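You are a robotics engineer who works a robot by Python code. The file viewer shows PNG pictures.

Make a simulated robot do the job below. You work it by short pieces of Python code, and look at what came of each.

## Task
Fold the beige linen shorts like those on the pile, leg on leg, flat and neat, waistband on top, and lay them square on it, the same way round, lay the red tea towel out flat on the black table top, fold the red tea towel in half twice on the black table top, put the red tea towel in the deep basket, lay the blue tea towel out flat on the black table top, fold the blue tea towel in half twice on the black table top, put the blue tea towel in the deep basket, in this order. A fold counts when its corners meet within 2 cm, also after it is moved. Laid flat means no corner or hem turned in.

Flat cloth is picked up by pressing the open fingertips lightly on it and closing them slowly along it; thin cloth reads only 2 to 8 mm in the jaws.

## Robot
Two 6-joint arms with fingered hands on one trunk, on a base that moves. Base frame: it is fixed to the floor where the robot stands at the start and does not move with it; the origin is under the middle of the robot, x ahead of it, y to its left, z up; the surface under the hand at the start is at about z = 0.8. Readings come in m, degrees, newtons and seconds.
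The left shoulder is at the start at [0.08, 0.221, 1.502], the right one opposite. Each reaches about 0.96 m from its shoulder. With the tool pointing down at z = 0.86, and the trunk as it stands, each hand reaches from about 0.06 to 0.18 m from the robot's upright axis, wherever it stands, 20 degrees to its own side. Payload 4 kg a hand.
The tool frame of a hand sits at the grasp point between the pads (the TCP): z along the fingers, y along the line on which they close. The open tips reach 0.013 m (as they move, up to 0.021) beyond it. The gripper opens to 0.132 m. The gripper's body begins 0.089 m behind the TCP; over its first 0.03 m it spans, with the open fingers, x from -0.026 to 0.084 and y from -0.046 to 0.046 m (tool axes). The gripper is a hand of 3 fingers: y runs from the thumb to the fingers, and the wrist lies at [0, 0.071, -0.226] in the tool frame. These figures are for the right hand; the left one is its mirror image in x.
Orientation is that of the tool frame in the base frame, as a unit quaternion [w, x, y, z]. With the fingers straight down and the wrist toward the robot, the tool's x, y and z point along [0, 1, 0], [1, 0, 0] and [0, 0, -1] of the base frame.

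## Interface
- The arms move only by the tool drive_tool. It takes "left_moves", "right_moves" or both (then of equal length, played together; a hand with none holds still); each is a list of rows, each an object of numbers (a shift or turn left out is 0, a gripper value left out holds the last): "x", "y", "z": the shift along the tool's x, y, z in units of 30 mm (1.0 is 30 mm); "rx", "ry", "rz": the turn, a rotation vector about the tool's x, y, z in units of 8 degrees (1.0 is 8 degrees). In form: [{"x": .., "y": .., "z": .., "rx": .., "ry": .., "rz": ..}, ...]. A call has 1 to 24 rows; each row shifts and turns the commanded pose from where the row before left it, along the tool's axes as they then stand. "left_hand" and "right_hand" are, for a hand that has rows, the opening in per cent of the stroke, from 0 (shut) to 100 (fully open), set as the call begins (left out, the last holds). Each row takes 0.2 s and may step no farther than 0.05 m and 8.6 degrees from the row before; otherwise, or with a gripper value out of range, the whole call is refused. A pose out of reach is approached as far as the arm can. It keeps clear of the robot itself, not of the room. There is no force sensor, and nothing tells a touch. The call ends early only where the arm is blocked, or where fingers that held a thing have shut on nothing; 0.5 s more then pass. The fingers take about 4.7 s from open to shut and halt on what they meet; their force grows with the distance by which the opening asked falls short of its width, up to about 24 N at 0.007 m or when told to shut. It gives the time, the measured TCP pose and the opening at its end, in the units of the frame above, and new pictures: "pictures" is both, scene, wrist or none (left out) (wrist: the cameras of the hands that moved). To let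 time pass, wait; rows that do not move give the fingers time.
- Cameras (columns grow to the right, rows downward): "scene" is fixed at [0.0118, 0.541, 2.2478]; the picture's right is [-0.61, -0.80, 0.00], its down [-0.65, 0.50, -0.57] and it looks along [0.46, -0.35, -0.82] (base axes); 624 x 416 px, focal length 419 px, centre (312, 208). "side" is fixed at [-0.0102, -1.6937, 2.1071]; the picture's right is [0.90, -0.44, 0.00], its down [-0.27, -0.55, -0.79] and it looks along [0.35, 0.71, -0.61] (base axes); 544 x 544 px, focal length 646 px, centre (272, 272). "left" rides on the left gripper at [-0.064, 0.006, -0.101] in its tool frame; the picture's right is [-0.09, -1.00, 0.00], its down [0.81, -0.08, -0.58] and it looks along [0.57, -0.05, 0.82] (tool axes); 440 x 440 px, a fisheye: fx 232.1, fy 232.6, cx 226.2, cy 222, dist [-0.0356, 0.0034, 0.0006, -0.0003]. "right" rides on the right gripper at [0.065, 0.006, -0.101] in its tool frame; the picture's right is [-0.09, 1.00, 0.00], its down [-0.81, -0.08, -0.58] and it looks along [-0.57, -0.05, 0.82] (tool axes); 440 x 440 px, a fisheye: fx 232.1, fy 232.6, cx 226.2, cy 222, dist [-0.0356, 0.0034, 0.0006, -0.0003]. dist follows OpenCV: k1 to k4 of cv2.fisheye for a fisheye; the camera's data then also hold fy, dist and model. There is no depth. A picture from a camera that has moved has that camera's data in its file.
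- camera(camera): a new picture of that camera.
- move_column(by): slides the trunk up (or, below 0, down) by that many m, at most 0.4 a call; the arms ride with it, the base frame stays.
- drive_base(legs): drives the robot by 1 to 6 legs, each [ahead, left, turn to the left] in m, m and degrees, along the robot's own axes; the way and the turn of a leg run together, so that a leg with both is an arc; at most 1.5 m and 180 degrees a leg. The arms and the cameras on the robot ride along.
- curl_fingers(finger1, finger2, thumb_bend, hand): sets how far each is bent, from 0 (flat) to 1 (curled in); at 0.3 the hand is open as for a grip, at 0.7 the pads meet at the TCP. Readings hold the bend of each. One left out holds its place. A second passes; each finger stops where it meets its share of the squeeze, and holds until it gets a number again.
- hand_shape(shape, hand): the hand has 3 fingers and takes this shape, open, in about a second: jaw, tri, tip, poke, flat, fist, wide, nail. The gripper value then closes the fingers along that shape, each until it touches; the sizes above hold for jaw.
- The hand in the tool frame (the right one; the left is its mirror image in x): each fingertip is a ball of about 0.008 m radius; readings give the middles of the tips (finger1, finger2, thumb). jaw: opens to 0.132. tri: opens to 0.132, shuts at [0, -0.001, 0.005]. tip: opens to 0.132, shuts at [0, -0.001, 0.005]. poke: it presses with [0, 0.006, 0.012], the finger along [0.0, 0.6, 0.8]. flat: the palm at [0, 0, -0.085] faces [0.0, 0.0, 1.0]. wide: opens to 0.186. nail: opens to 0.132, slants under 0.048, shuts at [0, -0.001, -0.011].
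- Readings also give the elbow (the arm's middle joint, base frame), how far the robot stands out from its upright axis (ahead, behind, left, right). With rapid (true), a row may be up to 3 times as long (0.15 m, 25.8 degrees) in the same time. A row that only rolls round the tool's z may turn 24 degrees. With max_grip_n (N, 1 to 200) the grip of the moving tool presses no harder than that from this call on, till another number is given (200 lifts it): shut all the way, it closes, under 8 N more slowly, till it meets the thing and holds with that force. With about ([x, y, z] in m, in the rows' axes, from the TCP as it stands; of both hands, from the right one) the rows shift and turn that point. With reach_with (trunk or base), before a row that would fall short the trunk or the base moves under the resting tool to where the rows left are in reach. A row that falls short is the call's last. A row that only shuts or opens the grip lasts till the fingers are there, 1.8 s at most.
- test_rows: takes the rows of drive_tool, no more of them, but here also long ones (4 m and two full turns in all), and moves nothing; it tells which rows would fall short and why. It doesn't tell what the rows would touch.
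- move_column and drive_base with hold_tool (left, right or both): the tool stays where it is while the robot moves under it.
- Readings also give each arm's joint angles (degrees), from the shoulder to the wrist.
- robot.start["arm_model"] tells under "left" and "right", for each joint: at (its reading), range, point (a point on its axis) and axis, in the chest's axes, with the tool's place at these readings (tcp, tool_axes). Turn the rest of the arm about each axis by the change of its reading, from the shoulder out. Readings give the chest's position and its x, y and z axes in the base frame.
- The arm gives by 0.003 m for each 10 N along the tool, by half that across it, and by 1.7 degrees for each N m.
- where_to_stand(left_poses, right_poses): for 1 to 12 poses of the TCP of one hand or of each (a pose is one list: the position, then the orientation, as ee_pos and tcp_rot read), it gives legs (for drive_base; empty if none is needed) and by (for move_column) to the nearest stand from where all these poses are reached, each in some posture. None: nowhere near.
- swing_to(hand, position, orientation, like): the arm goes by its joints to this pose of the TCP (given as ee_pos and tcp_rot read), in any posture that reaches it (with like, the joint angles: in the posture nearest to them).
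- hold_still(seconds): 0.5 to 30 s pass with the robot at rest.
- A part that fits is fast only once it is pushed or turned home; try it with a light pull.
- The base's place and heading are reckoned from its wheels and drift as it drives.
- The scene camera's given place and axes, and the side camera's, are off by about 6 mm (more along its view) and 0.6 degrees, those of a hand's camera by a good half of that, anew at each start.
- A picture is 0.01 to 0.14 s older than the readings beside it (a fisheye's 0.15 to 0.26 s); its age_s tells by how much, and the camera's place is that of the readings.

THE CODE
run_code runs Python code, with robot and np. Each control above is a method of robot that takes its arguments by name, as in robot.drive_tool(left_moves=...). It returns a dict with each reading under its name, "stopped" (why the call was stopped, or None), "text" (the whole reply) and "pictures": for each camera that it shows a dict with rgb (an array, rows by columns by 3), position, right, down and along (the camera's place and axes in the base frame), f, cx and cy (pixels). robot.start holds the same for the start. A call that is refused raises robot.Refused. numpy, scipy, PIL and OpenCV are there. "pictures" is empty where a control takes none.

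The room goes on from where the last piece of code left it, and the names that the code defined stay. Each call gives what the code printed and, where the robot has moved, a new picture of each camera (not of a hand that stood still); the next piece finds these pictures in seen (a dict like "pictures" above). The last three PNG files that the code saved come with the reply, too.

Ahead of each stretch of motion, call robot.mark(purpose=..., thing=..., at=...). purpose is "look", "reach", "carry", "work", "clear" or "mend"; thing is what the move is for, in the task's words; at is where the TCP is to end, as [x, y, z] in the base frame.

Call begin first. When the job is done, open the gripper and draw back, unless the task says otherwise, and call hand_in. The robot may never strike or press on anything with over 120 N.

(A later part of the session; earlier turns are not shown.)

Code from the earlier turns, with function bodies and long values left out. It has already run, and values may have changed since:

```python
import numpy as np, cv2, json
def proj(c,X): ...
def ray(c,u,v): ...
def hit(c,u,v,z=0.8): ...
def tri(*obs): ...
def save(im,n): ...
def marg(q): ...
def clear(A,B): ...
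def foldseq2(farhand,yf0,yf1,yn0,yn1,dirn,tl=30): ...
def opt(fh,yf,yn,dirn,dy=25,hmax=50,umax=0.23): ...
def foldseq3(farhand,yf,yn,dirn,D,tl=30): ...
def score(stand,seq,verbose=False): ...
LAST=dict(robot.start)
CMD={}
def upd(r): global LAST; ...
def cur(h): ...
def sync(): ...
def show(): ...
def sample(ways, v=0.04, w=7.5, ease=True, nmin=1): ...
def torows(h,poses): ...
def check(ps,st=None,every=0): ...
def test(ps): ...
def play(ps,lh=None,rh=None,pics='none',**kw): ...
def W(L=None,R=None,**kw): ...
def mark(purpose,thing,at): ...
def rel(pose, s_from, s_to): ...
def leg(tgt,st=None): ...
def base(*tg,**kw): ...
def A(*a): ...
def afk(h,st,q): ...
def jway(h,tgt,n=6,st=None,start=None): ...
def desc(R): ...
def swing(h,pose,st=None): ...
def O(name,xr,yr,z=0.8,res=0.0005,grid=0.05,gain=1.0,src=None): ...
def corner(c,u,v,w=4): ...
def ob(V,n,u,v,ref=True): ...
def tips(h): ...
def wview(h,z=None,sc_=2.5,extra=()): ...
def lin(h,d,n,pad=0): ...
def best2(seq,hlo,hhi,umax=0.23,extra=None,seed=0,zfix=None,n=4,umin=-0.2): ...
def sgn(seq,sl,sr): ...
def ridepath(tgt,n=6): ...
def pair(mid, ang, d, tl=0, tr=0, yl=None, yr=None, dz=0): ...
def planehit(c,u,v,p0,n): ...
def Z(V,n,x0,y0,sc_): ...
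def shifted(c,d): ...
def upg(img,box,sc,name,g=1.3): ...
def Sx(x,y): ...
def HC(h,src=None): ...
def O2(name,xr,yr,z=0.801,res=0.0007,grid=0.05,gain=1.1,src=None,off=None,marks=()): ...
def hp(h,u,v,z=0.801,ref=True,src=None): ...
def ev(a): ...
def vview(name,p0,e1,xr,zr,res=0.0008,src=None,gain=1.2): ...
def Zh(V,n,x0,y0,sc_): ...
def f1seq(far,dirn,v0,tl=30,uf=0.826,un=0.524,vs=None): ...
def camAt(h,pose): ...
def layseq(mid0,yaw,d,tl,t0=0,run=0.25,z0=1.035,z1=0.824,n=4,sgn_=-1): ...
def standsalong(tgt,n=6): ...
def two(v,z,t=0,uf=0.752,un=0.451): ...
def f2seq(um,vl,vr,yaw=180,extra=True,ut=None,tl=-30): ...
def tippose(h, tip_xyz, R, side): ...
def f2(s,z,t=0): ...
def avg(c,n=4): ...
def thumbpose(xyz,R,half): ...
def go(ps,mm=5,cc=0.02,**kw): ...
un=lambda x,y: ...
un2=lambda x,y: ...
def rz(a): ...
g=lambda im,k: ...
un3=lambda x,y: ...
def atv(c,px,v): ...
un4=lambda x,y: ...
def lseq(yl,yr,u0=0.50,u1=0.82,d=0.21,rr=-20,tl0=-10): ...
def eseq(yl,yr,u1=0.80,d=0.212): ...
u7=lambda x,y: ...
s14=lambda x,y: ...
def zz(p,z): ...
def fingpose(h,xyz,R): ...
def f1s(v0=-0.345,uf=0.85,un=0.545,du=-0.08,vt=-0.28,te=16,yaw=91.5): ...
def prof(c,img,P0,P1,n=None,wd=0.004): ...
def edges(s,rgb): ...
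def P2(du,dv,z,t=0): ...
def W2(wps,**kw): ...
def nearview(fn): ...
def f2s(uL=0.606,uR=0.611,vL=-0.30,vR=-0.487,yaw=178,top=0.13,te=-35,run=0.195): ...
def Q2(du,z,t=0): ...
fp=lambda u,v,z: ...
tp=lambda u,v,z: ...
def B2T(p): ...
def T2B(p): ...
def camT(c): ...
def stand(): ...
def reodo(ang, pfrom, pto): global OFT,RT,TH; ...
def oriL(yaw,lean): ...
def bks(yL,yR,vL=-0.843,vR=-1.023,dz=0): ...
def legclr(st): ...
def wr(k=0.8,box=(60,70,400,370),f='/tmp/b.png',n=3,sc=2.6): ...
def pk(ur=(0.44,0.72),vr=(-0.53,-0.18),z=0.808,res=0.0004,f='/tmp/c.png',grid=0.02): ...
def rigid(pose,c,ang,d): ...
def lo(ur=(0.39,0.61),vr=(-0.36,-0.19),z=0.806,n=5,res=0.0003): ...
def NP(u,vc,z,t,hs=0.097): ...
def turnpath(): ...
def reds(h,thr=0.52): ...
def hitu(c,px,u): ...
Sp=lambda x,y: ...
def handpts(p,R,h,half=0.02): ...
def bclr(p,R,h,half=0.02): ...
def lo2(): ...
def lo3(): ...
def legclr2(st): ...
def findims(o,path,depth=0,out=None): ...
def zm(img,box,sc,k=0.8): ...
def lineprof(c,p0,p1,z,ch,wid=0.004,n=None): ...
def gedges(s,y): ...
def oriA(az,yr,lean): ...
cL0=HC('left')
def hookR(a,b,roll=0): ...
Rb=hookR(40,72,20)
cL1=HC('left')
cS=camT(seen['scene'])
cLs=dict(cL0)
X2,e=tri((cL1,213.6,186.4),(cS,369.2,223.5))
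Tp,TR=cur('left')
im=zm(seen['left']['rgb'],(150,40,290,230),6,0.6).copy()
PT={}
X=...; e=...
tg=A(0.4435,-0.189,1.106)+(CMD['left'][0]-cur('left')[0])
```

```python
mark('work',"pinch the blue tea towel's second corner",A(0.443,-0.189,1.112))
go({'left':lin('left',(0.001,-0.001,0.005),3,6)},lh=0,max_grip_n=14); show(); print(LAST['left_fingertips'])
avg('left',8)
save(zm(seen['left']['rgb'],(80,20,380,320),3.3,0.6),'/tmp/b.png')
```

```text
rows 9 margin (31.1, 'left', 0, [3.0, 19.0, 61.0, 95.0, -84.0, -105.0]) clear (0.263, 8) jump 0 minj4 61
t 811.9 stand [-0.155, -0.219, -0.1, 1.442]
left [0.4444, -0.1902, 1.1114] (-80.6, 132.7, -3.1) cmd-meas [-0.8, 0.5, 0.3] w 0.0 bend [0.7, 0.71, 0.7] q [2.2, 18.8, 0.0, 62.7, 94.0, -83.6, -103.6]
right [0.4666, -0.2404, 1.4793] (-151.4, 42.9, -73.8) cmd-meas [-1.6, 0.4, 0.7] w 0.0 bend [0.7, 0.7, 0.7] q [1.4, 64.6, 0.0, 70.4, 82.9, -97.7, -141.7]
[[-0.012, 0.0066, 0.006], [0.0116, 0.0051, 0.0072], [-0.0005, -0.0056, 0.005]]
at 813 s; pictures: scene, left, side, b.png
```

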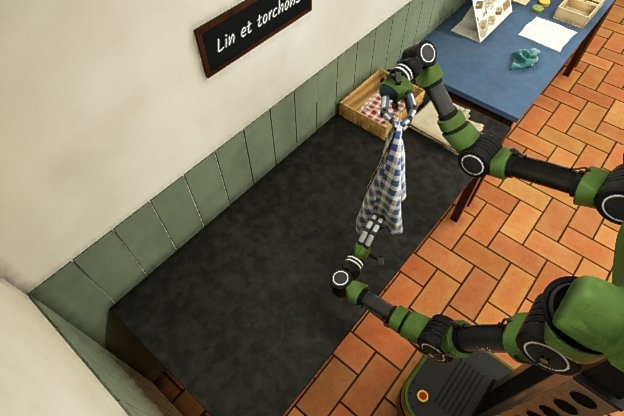

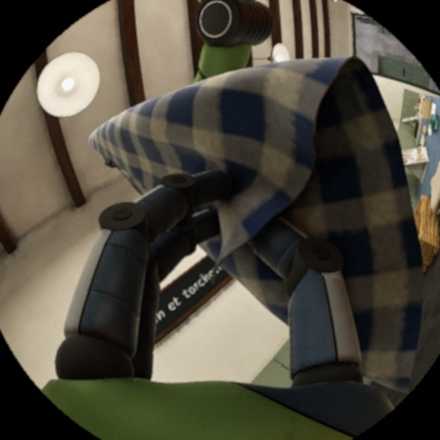

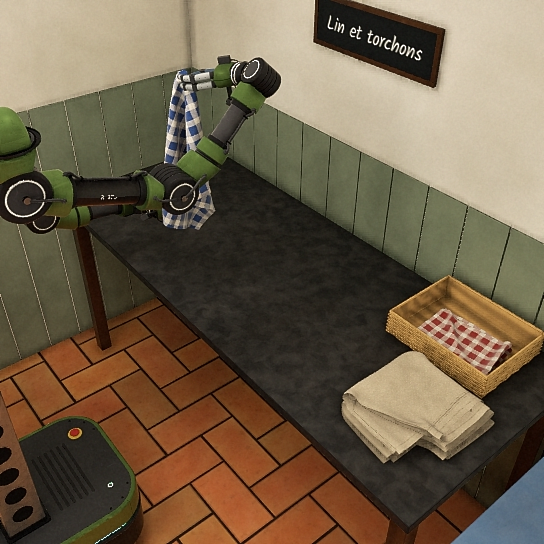

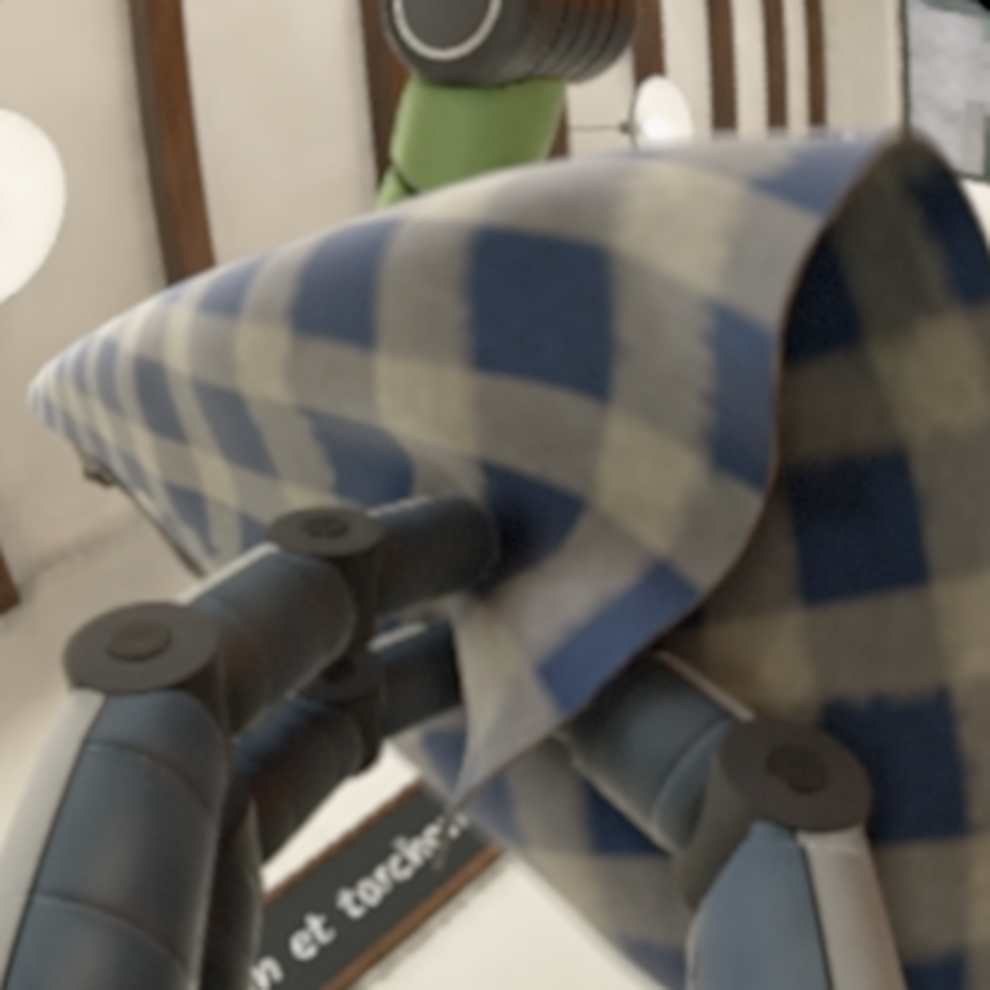

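```python
Lw=[(A(0.45,-0.11,1.14),oriA(-72,-12,112)),(A(0.45,-0.04,1.19),oriA(-60,-25,92)),(A(0.44,-0.005,1.22),oriA(-50,-35,75))]
Rw=[(A(0.48,-0.29,1.43),oriA(90,88,76)),(A(0.47,-0.345,1.33),oriA(48,85,72)),(A(0.44,-0.355,1.22),oriA(18,80,68))]
ps=W(L=Lw,R=Rw,v=0.03,w=6.5)
check(ps,every=3)
print([round(np.linalg.norm(a[0]-b[0]),3) for a,b in zip(ps['left'],ps['right'])])
for lR in ((A(0.29,0.0,0.98),oriA(-45,-35,60)),(A(0.29,0.0,0.98),oriA(-35,-45,55))):
    score(stand(),[(lR,(A(0.29,-0.365,0.98),oriA(15,78,55)))],True)
```

```text
0 {'left': [4.0, 18.0, 65.0, 93.0, -83.0, -103.0], 'right': [2.0, 63.0, 73.0, 81.0, -97.0, -141.0]} 0.267
3 {'left': [9.0, 13.0, 79.0, 82.0, -82.0, -94.0], 'right': [6.0, 54.0, 90.0, 70.0, -90.0, -131.0]} 0.286
6 {'left': [14.0, 10.0, 92.0, 71.0, -82.0, -86.0], 'right': [8.0, 44.0, 107.0, 55.0, -86.0, -121.0]} 0.272
9 {'left': [18.0, 10.0, 103.0, 60.0, -85.0, -81.0], 'right': [8.0, 35.0, 121.0, 38.0, -85.0, -112.0]} 0.265
12 {'left': [20.0, 10.0, 112.0, 50.0, -88.0, -77.0], 'right': [5.0, 24.0, 132.0, 16.0, -83.0, -105.0]} 0.266
15 {'left': [21.0, 12.0, 120.0, 39.0, -94.0, -75.0], 'right': [-4.0, 14.0, 138.0, -10.0, -81.0, -92.0]} 0.269
18 {'left': [20.0, 14.0, 127.0, 28.0, -101.0, -74.0], 'right': [-15.0, 5.0, 138.0, -35.0, -82.0, -75.0]} 0.279
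19 {'left': [19.0, 14.0, 127.0, 27.0, -102.0, -75.0], 'right': [-17.0, 4.0, 137.0, -38.0, -83.0, -72.0]} 0.28
rows 20 margin (8.8, 'right', 16, [-8.0, 10.0, 138.0, -19.0, -80.0, -87.0]) clear (0.264, 10) jump 9 minj4 65
[np.float64(0.37), np.float64(0.366), np.float64(0.361), np.float64(0.356), np.float64(0.351), np.float64(0.346), np.float64(0.342), np.float64(0.339), np.float64(0.337), np.float64(0.335), np.float64(0.334), np.float64(0.335), np.float64(0.336), np.float64(0.336), np.float64(0.337), np.float64(0.339), np.float64(0.342), np.float64(0.346), np.float64(0.349), np.float64(0.35)]
{'left': [22.0, -22.0, 129.0, 14.0, -76.0, -90.0], 'right': [-29.0, -29.0, 129.0, -50.0, -74.0, -41.0]} clr 0.266
{'left': [13.0, -26.0, 132.0, -2.0, -71.0, -79.0], 'right': [-29.0, -29.0, 129.0, -50.0, -74.0, -41.0]} clr 0.256
at 813 s; pictures: none, as the robot has not moved
```

```python
mark('work',"spread the blue tea towel",A(0.44,-0.18,1.22))
go(ps); upd(robot.hold_still(seconds=0.6)); show()
for c in ('scene','side','left','right'): avg(c,5)
p=proj(camT(seen['scene']),A(0.44,-0.18,1.08)).astype(int); q=proj(camT(seen['side']),A(0.44,-0.18,1.08)).astype(int)
save(np.hstack([zm(seen['scene']['rgb'],(p[0]-70,p[1]-75,p[0]+70,p[1]+75),6,0.9),zm(seen['side']['rgb'],(q[0]-65,q[1]-75,q[0]+65,q[1]+75),6,0.9)]),'/tmp/a.png')
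wr(box=(0,0,440,400),sc=1.9)
```

```text
rows 20 margin (8.8, 'right', 16, [-8.0, 10.0, 138.0, -19.0, -80.0, -87.0]) clear (0.264, 10) jump 9 minj4 65
t 818.1 stand [-0.155, -0.219, -0.1, 1.442]
left [0.4405, -0.0048, 1.2201] (-60.2, 74.9, 9.8) cmd-meas [-0.5, -0.2, -0.1] w 0.0 bend [0.71, 0.71, 0.7] q [19.1, 14.7, 0.0, 127.4, 26.4, -102.3, -73.9]
right [0.4406, -0.3547, 1.2202] (83.1, 45.9, -57.2) cmd-meas [-0.6, -0.3, -0.2] w 0.0 bend [0.7, 0.7, 0.7] q [-16.3, 4.8, 0.0, 137.1, -38.1, -83.4, -73.0]
at 821 s; pictures: scene, right, left, side, a.png, b.png
```

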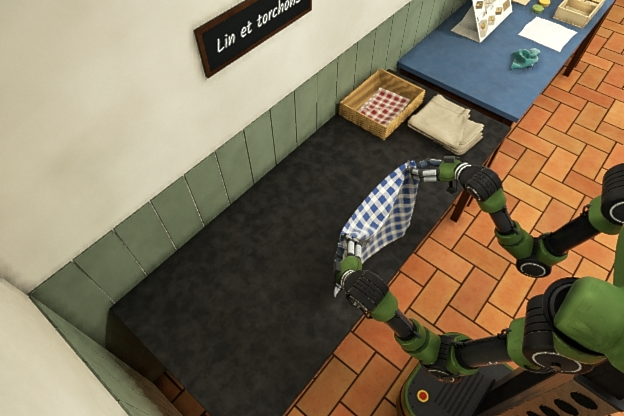

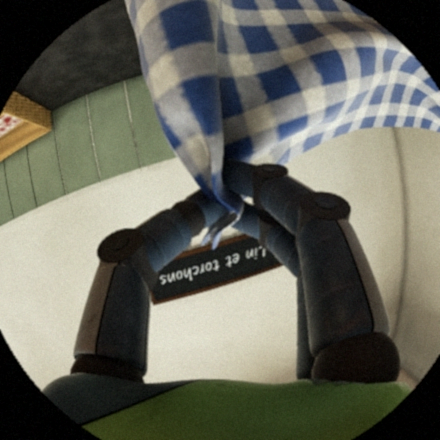

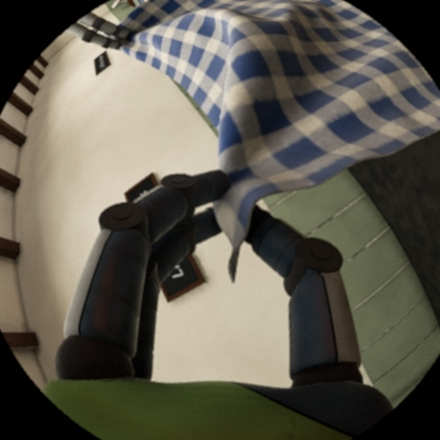

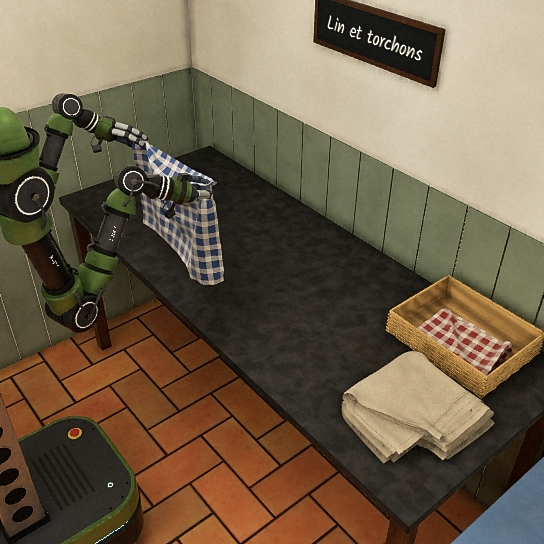

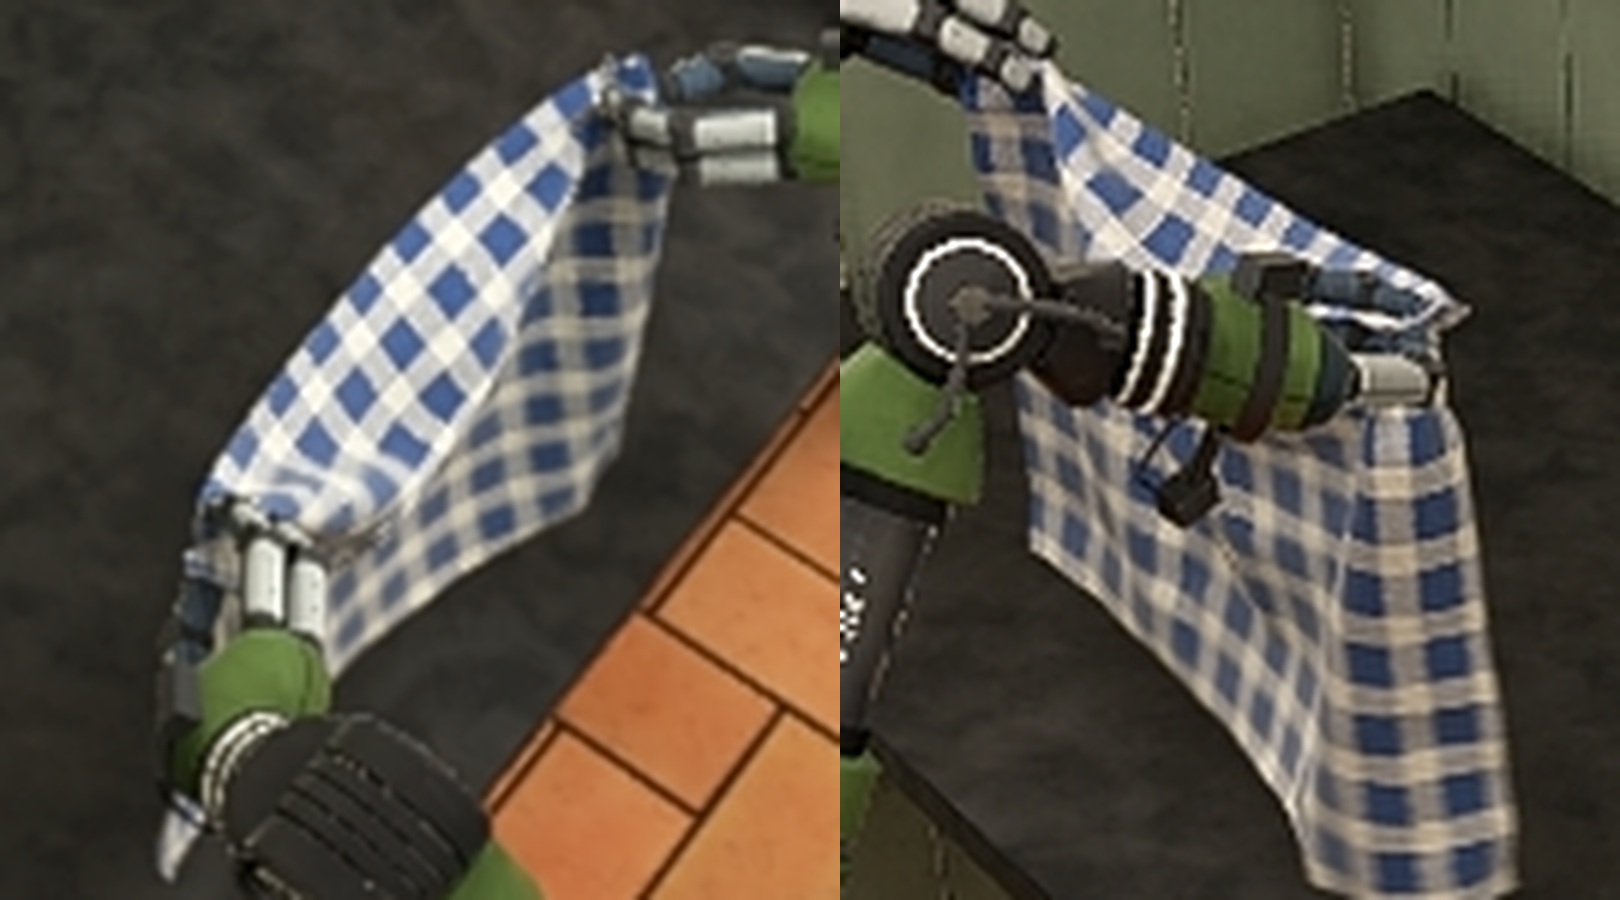

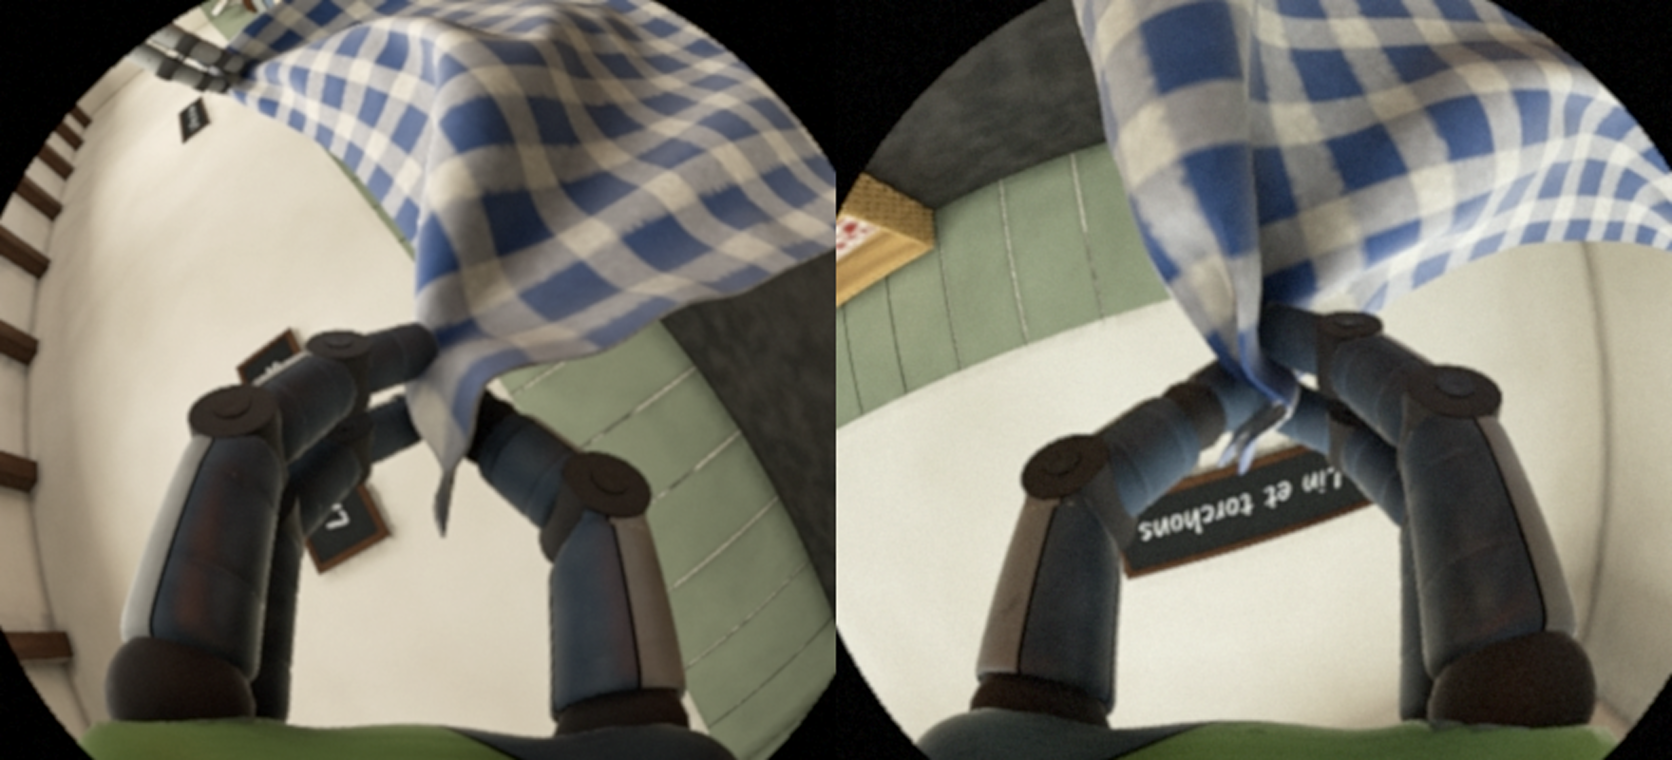

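```python
cS=camT(seen['scene']); cD=camT(seen['side'])
S_=lambda x,y:(cS,p[0]-70+x/6,p[1]-75+y/6); D_=lambda x,y:(cD,q[0]-65+(x-840)/6,q[1]-75+y/6)
print('crease',tri(S_(590,510),D_(1312,885)));print('C2',tri(S_(625,435),D_(1520,885)));print('C3',tri(S_(168,882),D_(1033,548)))
print('top mid',tri(S_(400,235),D_(1250,195)))
```

```text
crease (array([ 0.38430681, -0.31389769,  0.91276557]), [0.0016, 0.0016])
C2 (array([ 0.42646892, -0.38739855,  0.91726147]), [0.0324, 0.0324])
C3 (array([0.43284729, 0.04540389, 0.91051039]), [0.0012, 0.0012])
top mid (array([ 0.47444374, -0.18697882,  1.2238835 ]), [0.0131, 0.0131])
at 821 s; pictures: none, as the robot has not moved
```

```python
Lw=[(A(0.35,-0.018,1.17),oriA(-47,-35,78)),(A(0.295,-0.023,1.10),oriA(-45,-35,72)),(A(0.285,-0.025,0.985),oriA(-45,-35,60))]
Rw=[(A(0.35,-0.385,1.17),oriA(10,80,62)),(A(0.295,-0.395,1.10),oriA(5,80,56)),(A(0.285,-0.398,0.985),oriA(2,80,50))]
ps=W(L=Lw,R=Rw,v=0.028,w=6.5)
check(ps,every=2)
```

```text
0 {'left': [20.0, 12.0, 129.0, 27.0, -101.0, -74.0], 'right': [-17.0, 2.0, 139.0, -39.0, -84.0, -72.0]} 0.283
2 {'left': [21.0, 2.0, 136.0, 28.0, -98.0, -75.0], 'right': [-19.0, -5.0, 144.0, -44.0, -87.0, -70.0]} 0.288
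4 {'left': [23.0, -9.0, 141.0, 28.0, -92.0, -78.0], 'right': [-23.0, -12.0, 146.0, -49.0, -90.0, -65.0]} 0.276
6 {'left': [24.0, -18.0, 143.0, 25.0, -88.0, -82.0], 'right': [-27.0, -19.0, 146.0, -53.0, -92.0, -58.0]} 0.265
8 {'left': [22.0, -22.0, 140.0, 19.0, -83.0, -84.0], 'right': [-29.0, -23.0, 141.0, -54.0, -92.0, -51.0]} 0.266
10 {'left': [18.0, -24.0, 135.0, 14.0, -78.0, -85.0], 'right': [-29.0, -25.0, 134.0, -53.0, -90.0, -45.0]} 0.261
12 {'left': [17.0, -24.0, 131.0, 11.0, -75.0, -85.0], 'right': [-29.0, -25.0, 130.0, -53.0, -89.0, -42.0]} 0.257
rows 13 margin (0.1, 'right', 5, [-25.0, -16.0, 147.0, -51.0, -91.0, -61.0]) clear (0.257, 12) jump 6 minj4 129
at 821 s; pictures: none, as the robot has not moved
```

```python
Lw=[(A(0.36,-0.018,1.145),oriA(-47,-35,74)),(A(0.305,-0.023,1.065),oriA(-45,-35,68)),(A(0.288,-0.025,0.975),oriA(-45,-35,60))]
Rw=[(A(0.36,-0.385,1.145),oriA(16,80,58)),(A(0.305,-0.395,1.065),oriA(10,80,52)),(A(0.288,-0.398,0.975),oriA(2,80,48))]
ps=W(L=Lw,R=Rw,v=0.028,w=6.5)
mark('work',"lay the blue tea towel out flat: hang it at the table edge",A(0.288,-0.21,0.975))
go(ps,mm=4); show()
for c in ('scene','side','left','right'): avg(c,4)
wr(box=(0,0,440,400),sc=1.9)
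```

```text
rows 13 margin (3.3, 'right', 5, [-19.0, -14.0, 144.0, -42.0, -85.0, -69.0]) clear (0.259, 12) jump 5 minj4 129
Traceback (most recent call last):
  File "code398", line 6, in <module>
    go(ps,mm=4); show()
    ~~^^^^^^^^^
  File "code188", line 4, in go
    if m[0]<mm or m[1]<cc: raise RuntimeError('path not OK %s'%(m,))
                           ^^^^^^^^^^^^^^^^^^^^^^^^^^^^^^^^^^^^^^^^^
RuntimeError: path not OK (3.3, 0.259, np.float64(4.884213561911018))
at 821 s; pictures: none, as the robot has not moved
```

```python
Lw=[(A(0.365,-0.018,1.14),oriA(-47,-35,74)),(A(0.308,-0.023,1.058),oriA(-45,-35,68)),(A(0.288,-0.025,0.975),oriA(-45,-35,60))]
Rw=[(A(0.365,-0.385,1.14),oriA(17,80,56)),(A(0.308,-0.395,1.058),oriA(11,80,50)),(A(0.288,-0.398,0.975),oriA(2,80,47))]
ps=W(L=Lw,R=Rw,v=0.028,w=6.5)
go(ps,mm=3.5); show()
for c in ('scene','side','left','right'): avg(c,4)
wr(box=(0,0,440,400),sc=1.9)
```

```text
rows 13 margin (4.4, 'right', 5, [-17.0, -13.0, 143.0, -40.0, -86.0, -72.0]) clear (0.259, 12) jump 6 minj4 129
t 825.4 stand [-0.155, -0.219, -0.1, 1.442]
left [0.2902, -0.0254, 0.9761] (-64.4, 58.7, 16.6) cmd-meas [-2.2, 0.4, -1.1] w 0.0 bend [0.71, 0.71, 0.7] q [15.7, -23.3, 0.0, 129.0, 10.2, -74.1, -84.0]
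right [0.2892, -0.3976, 0.9742] (77.6, 14.9, -44.9) cmd-meas [-1.2, -0.4, 0.8] w 0.0 bend [0.7, 0.7, 0.7] q [-27.1, -22.5, 0.0, 128.3, -51.0, -90.1, -45.5]
at 827 s; pictures: scene, right, left, side, b.png
```

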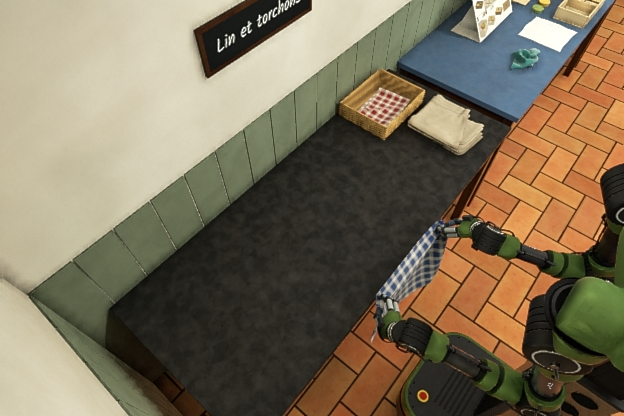

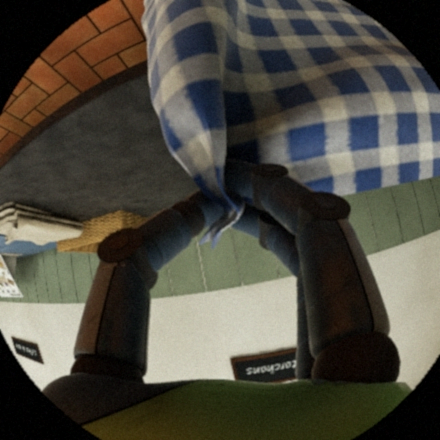

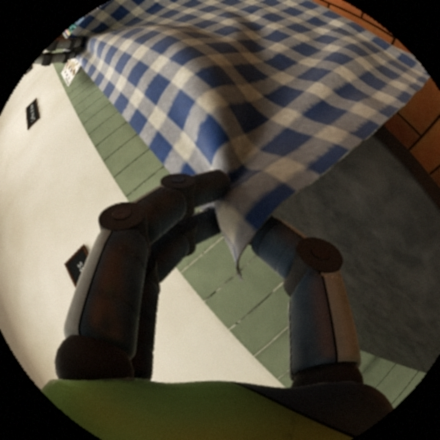

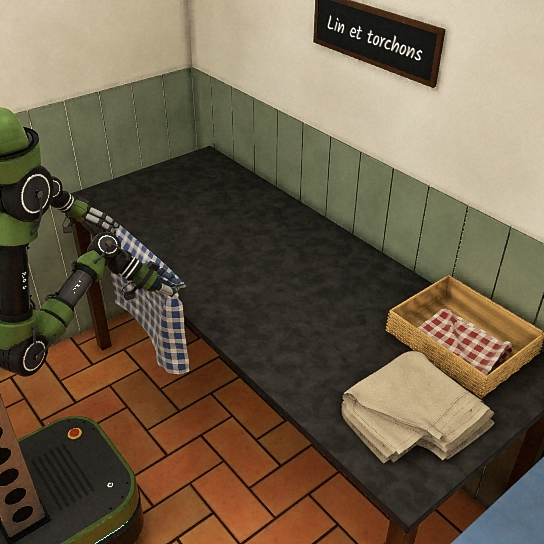

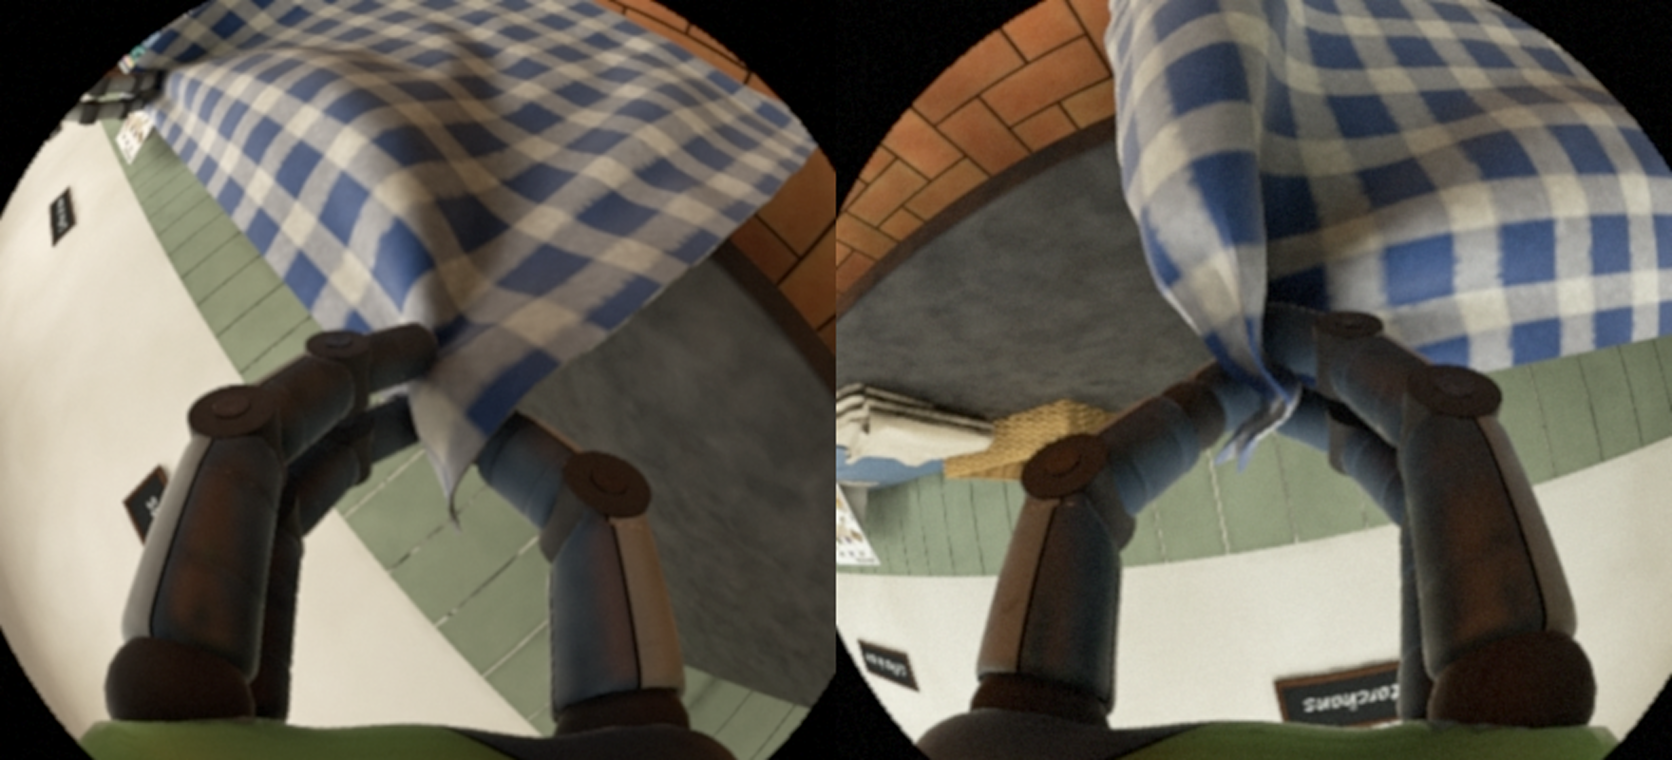

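```python
mark('work',"lay the blue tea towel out flat: draw it over the edge",A(0.66,-0.21,0.975))
base((0.215,-0.219,0)); show()
for c in ('scene','side','left','right'): avg(c,4)
wr(box=(0,0,440,400),sc=1.9)
q=proj(camT(seen['side']),A(0.5,-0.24,0.88)).astype(int)
save(zm(seen['side']['rgb'],(q[0]-90,q[1]-75,q[0]+90,q[1]+75),6,0.9),'/tmp/a.png')
```

```text
legs [[0.3704, 0.0004, 0.1]] -> [0.225, -0.213, -0.2, 1.442]
t 829.8 stand [0.225, -0.213, -0.2, 1.442]
left [0.6724, -0.0244, 0.9757] (-64.5, 58.7, 16.6) cmd-meas [0.0, 0.0, 0.0] w 0.0 bend [0.71, 0.71, 0.7] q [15.7, -23.2, 0.0, 129.0, 10.2, -74.1, -84.0]
right [0.6703, -0.3966, 0.9739] (77.5, 14.8, -44.9) cmd-meas [0.0, 0.0, 0.0] w 0.0 bend [0.7, 0.7, 0.7] q [-27.1, -22.5, 0.0, 128.4, -51.0, -90.2, -45.5]
at 830 s; pictures: scene, right, left, side, b.png, a.png
```

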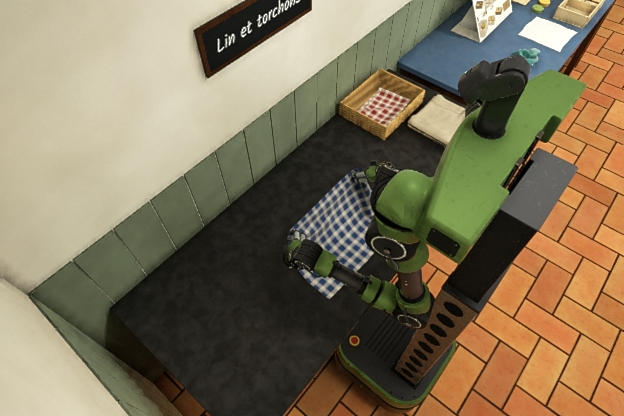

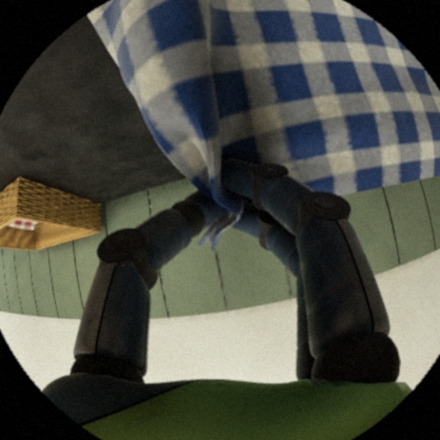

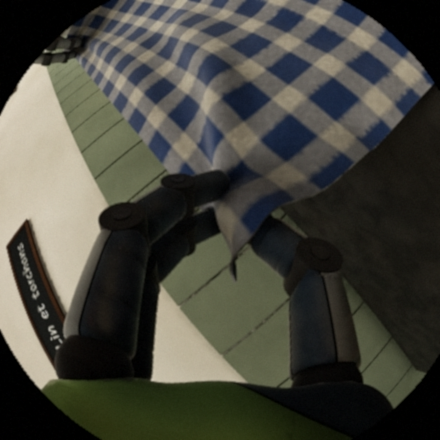

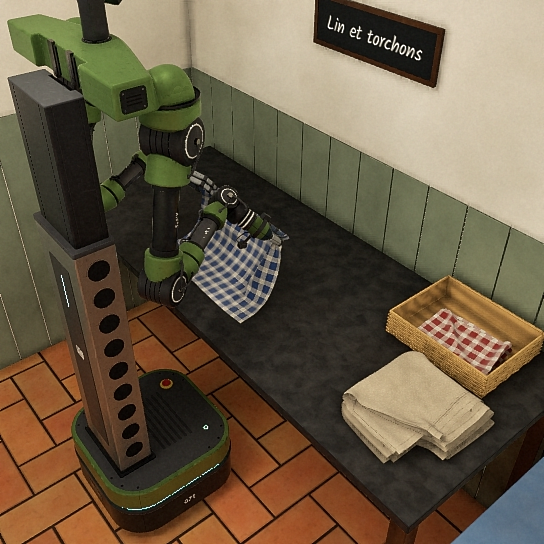

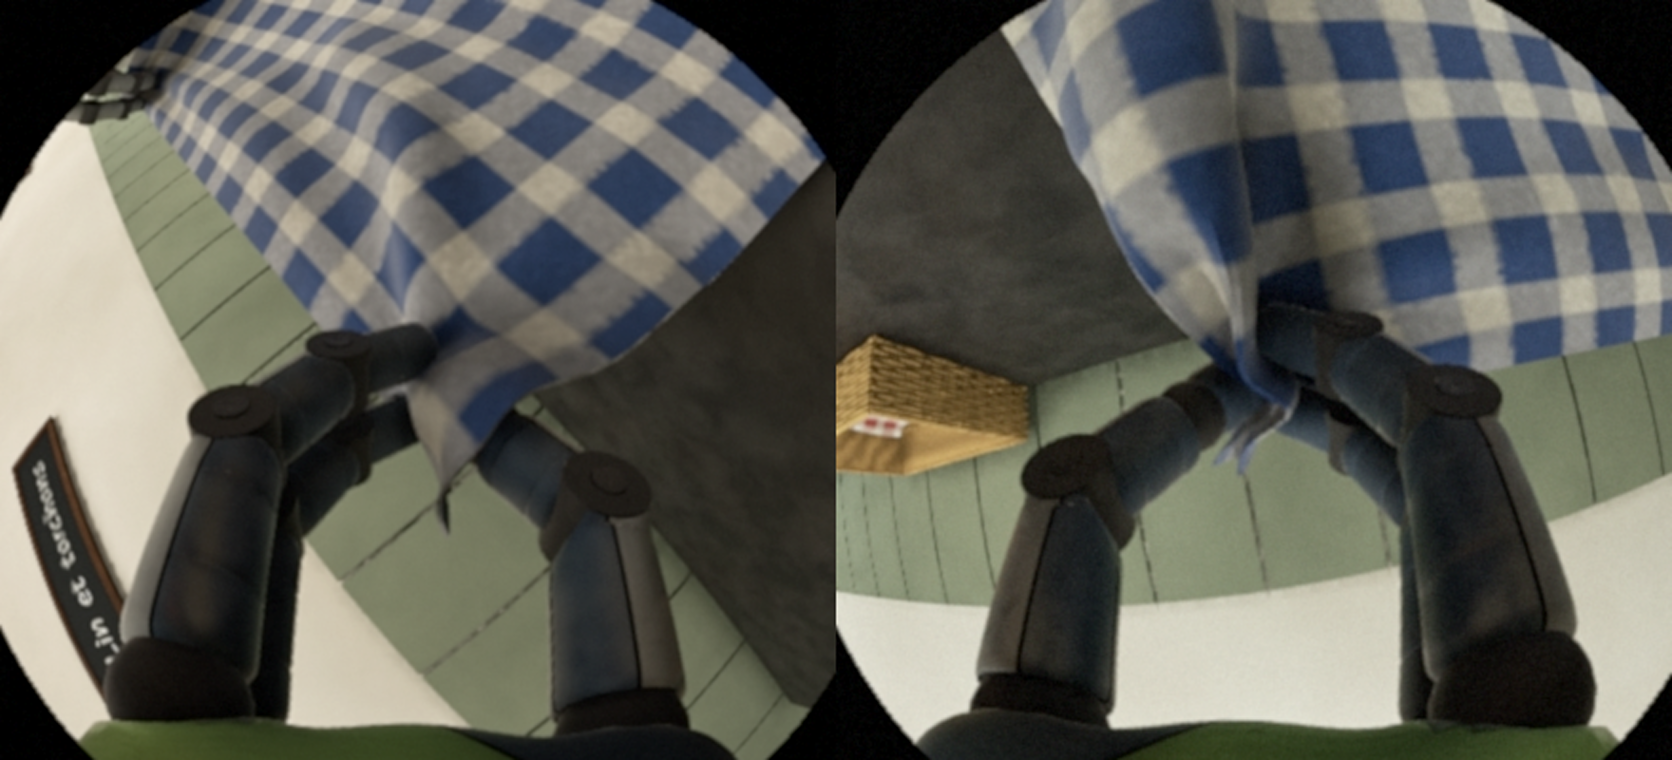

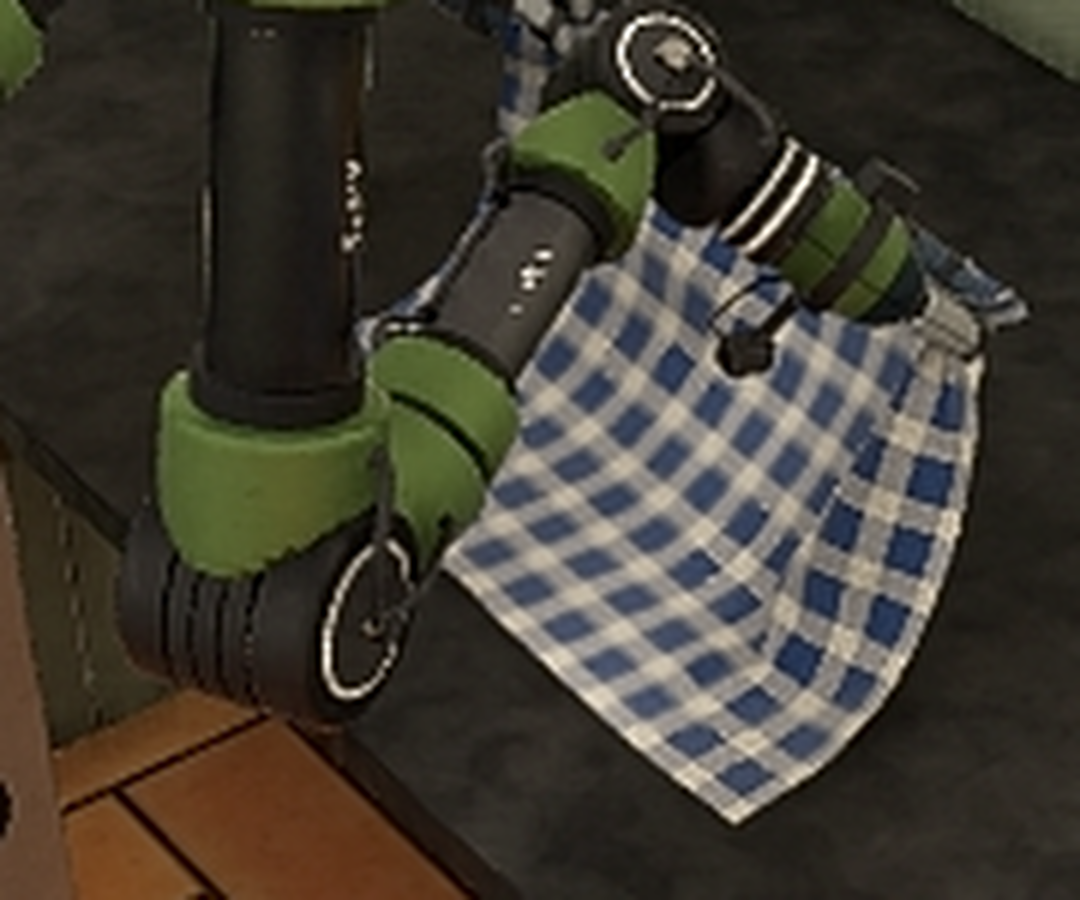

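```python
cS=camT(seen['scene']); cD=camT(seen['side'])
print('C2',hit(cD,q[0]-90+737/6-0.5,q[1]-75+826/6-0.5,0.801).round(3),'edge',hit(cD,q[0]-90+447/6-0.5,q[1]-75+558/6-0.5,0.801).round(3))
save(np.hstack([O2('scene',(0.33,0.85),(-0.55,0.1),res=0.0008),O2('side',(0.33,0.85),(-0.55,0.1),res=0.0008)]),'/tmp/a.png')
# odometry check: table lines in the wrist cameras
save(np.hstack([O2('left',(0.75,1.15),(-0.3,0.3),z=0.8,res=0.001,gain=2.5),O2('right',(0.75,1.15),(-1.15,-0.55),z=0.8,res=0.001,gain=2.5)]),'/tmp/c.png')
im=zm(seen['side']['rgb'],(180,160,310,260),7,0.8).copy()
for h in('left','right'):
    for t in tips(h):
        x=proj(cD,t); cv2.circle(im,(int((x[0]-180+.5)*7),int((x[1]-160+.5)*7)),20,(0,255,0),1)
save(im,'/tmp/b.png')
```

```text
C2 [ 0.454 -0.465  0.801] edge [ 0.461 -0.191  0.801]
at 830 s; pictures: a.png, c.png, b.png
```

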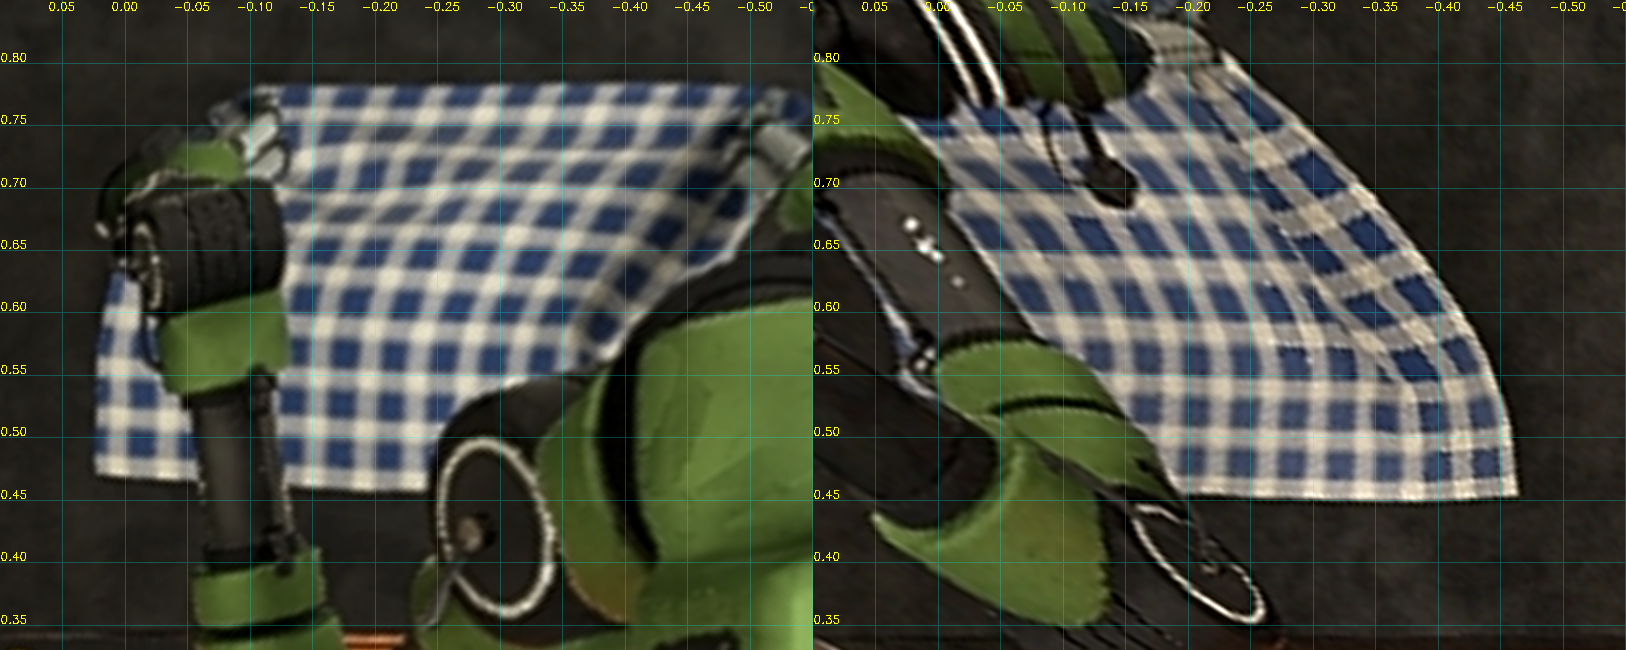

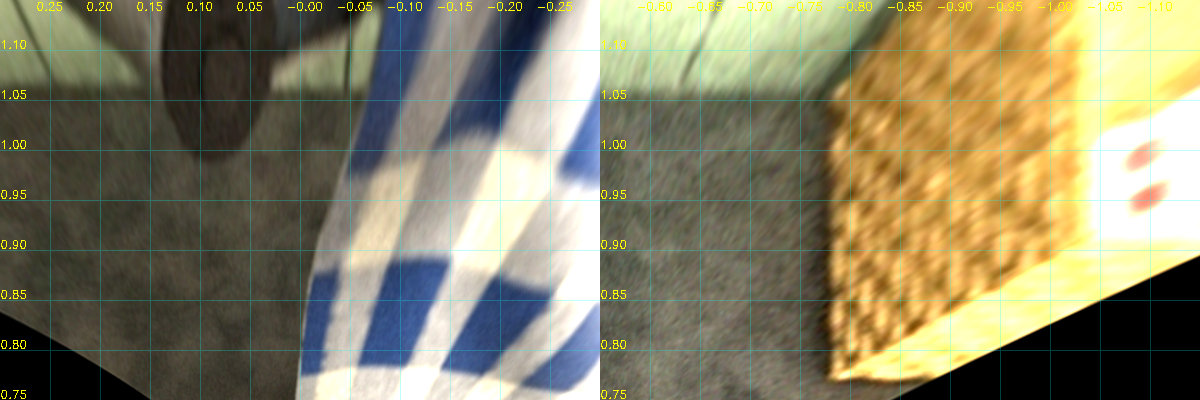

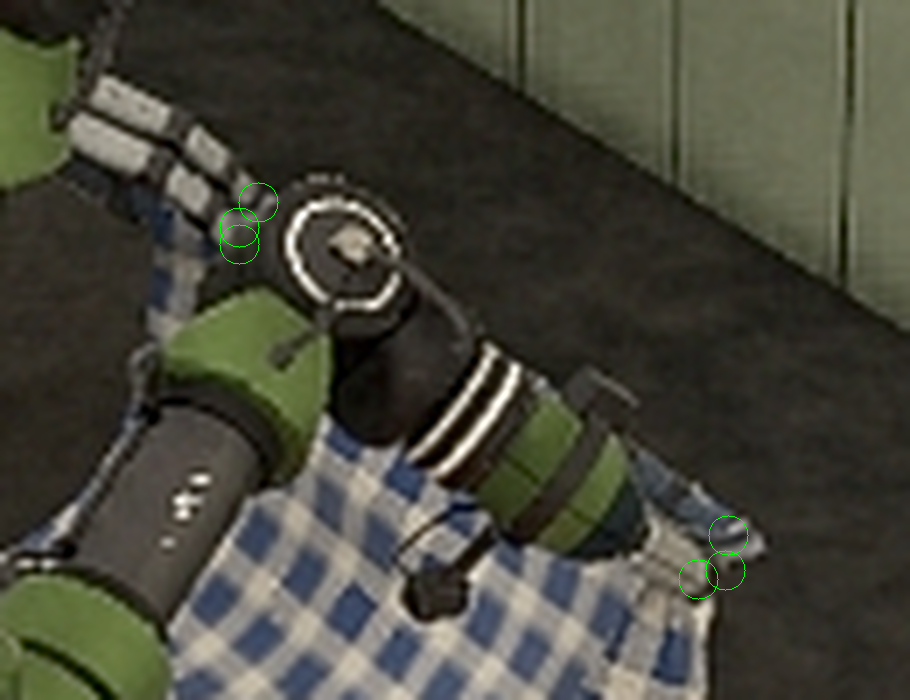

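```python
Lw=[(A(0.725,-0.022,0.925),oriA(-50,-27,56)),(A(0.768,-0.020,0.868),oriA(-55,-18,53)),(A(0.790,-0.019,0.834),oriA(-60,-10,50))]
Rw=[(A(0.72,-0.396,0.925),oriA(0,82,40)),(A(0.760,-0.395,0.865),oriA(0,85,30)),(A(0.780,-0.394,0.826),oriA(0,88,20))]
ps=W(L=Lw,R=Rw,v=0.02,w=5)
mark('work',"lay the blue tea towel out flat: set the far edge down",A(0.785,-0.21,0.83))
go(ps); show()
for c in ('scene','side','left','right'): avg(c,4)
wr(box=(0,0,440,400),sc=1.9)
save(np.hstack([O2('scene',(0.40,0.88),(-0.55,0.1),res=0.0008),O2('side',(0.40,0.88),(-0.55,0.1),res=0.0008)]),'/tmp/a.png')
```

```text
rows 12 margin (19.6, 'left', 0, [15.0, -22.0, 127.0, 10.0, -74.0, -83.0]) clear (0.262, 0) jump 5 minj4 84
t 833.0 stand [0.225, -0.213, -0.2, 1.442]
left [0.7899, -0.0188, 0.8345] (-66.8, 49.8, 5.0) cmd-meas [0.1, -0.2, -0.5] w 0.0 bend [0.71, 0.71, 0.7] q [11.5, 5.4, 0.0, 84.5, 7.9, -80.3, -79.3]
right [0.779, -0.3935, 0.8268] (87.8, 0.5, -20.1) cmd-meas [1.0, -0.5, -0.8] w 0.0 bend [0.7, 0.7, 0.7] q [-16.3, 5.0, 0.0, 86.1, -43.4, -87.8, -63.8]
at 833 s; pictures: scene, right, left, side, b.png, a.png
```

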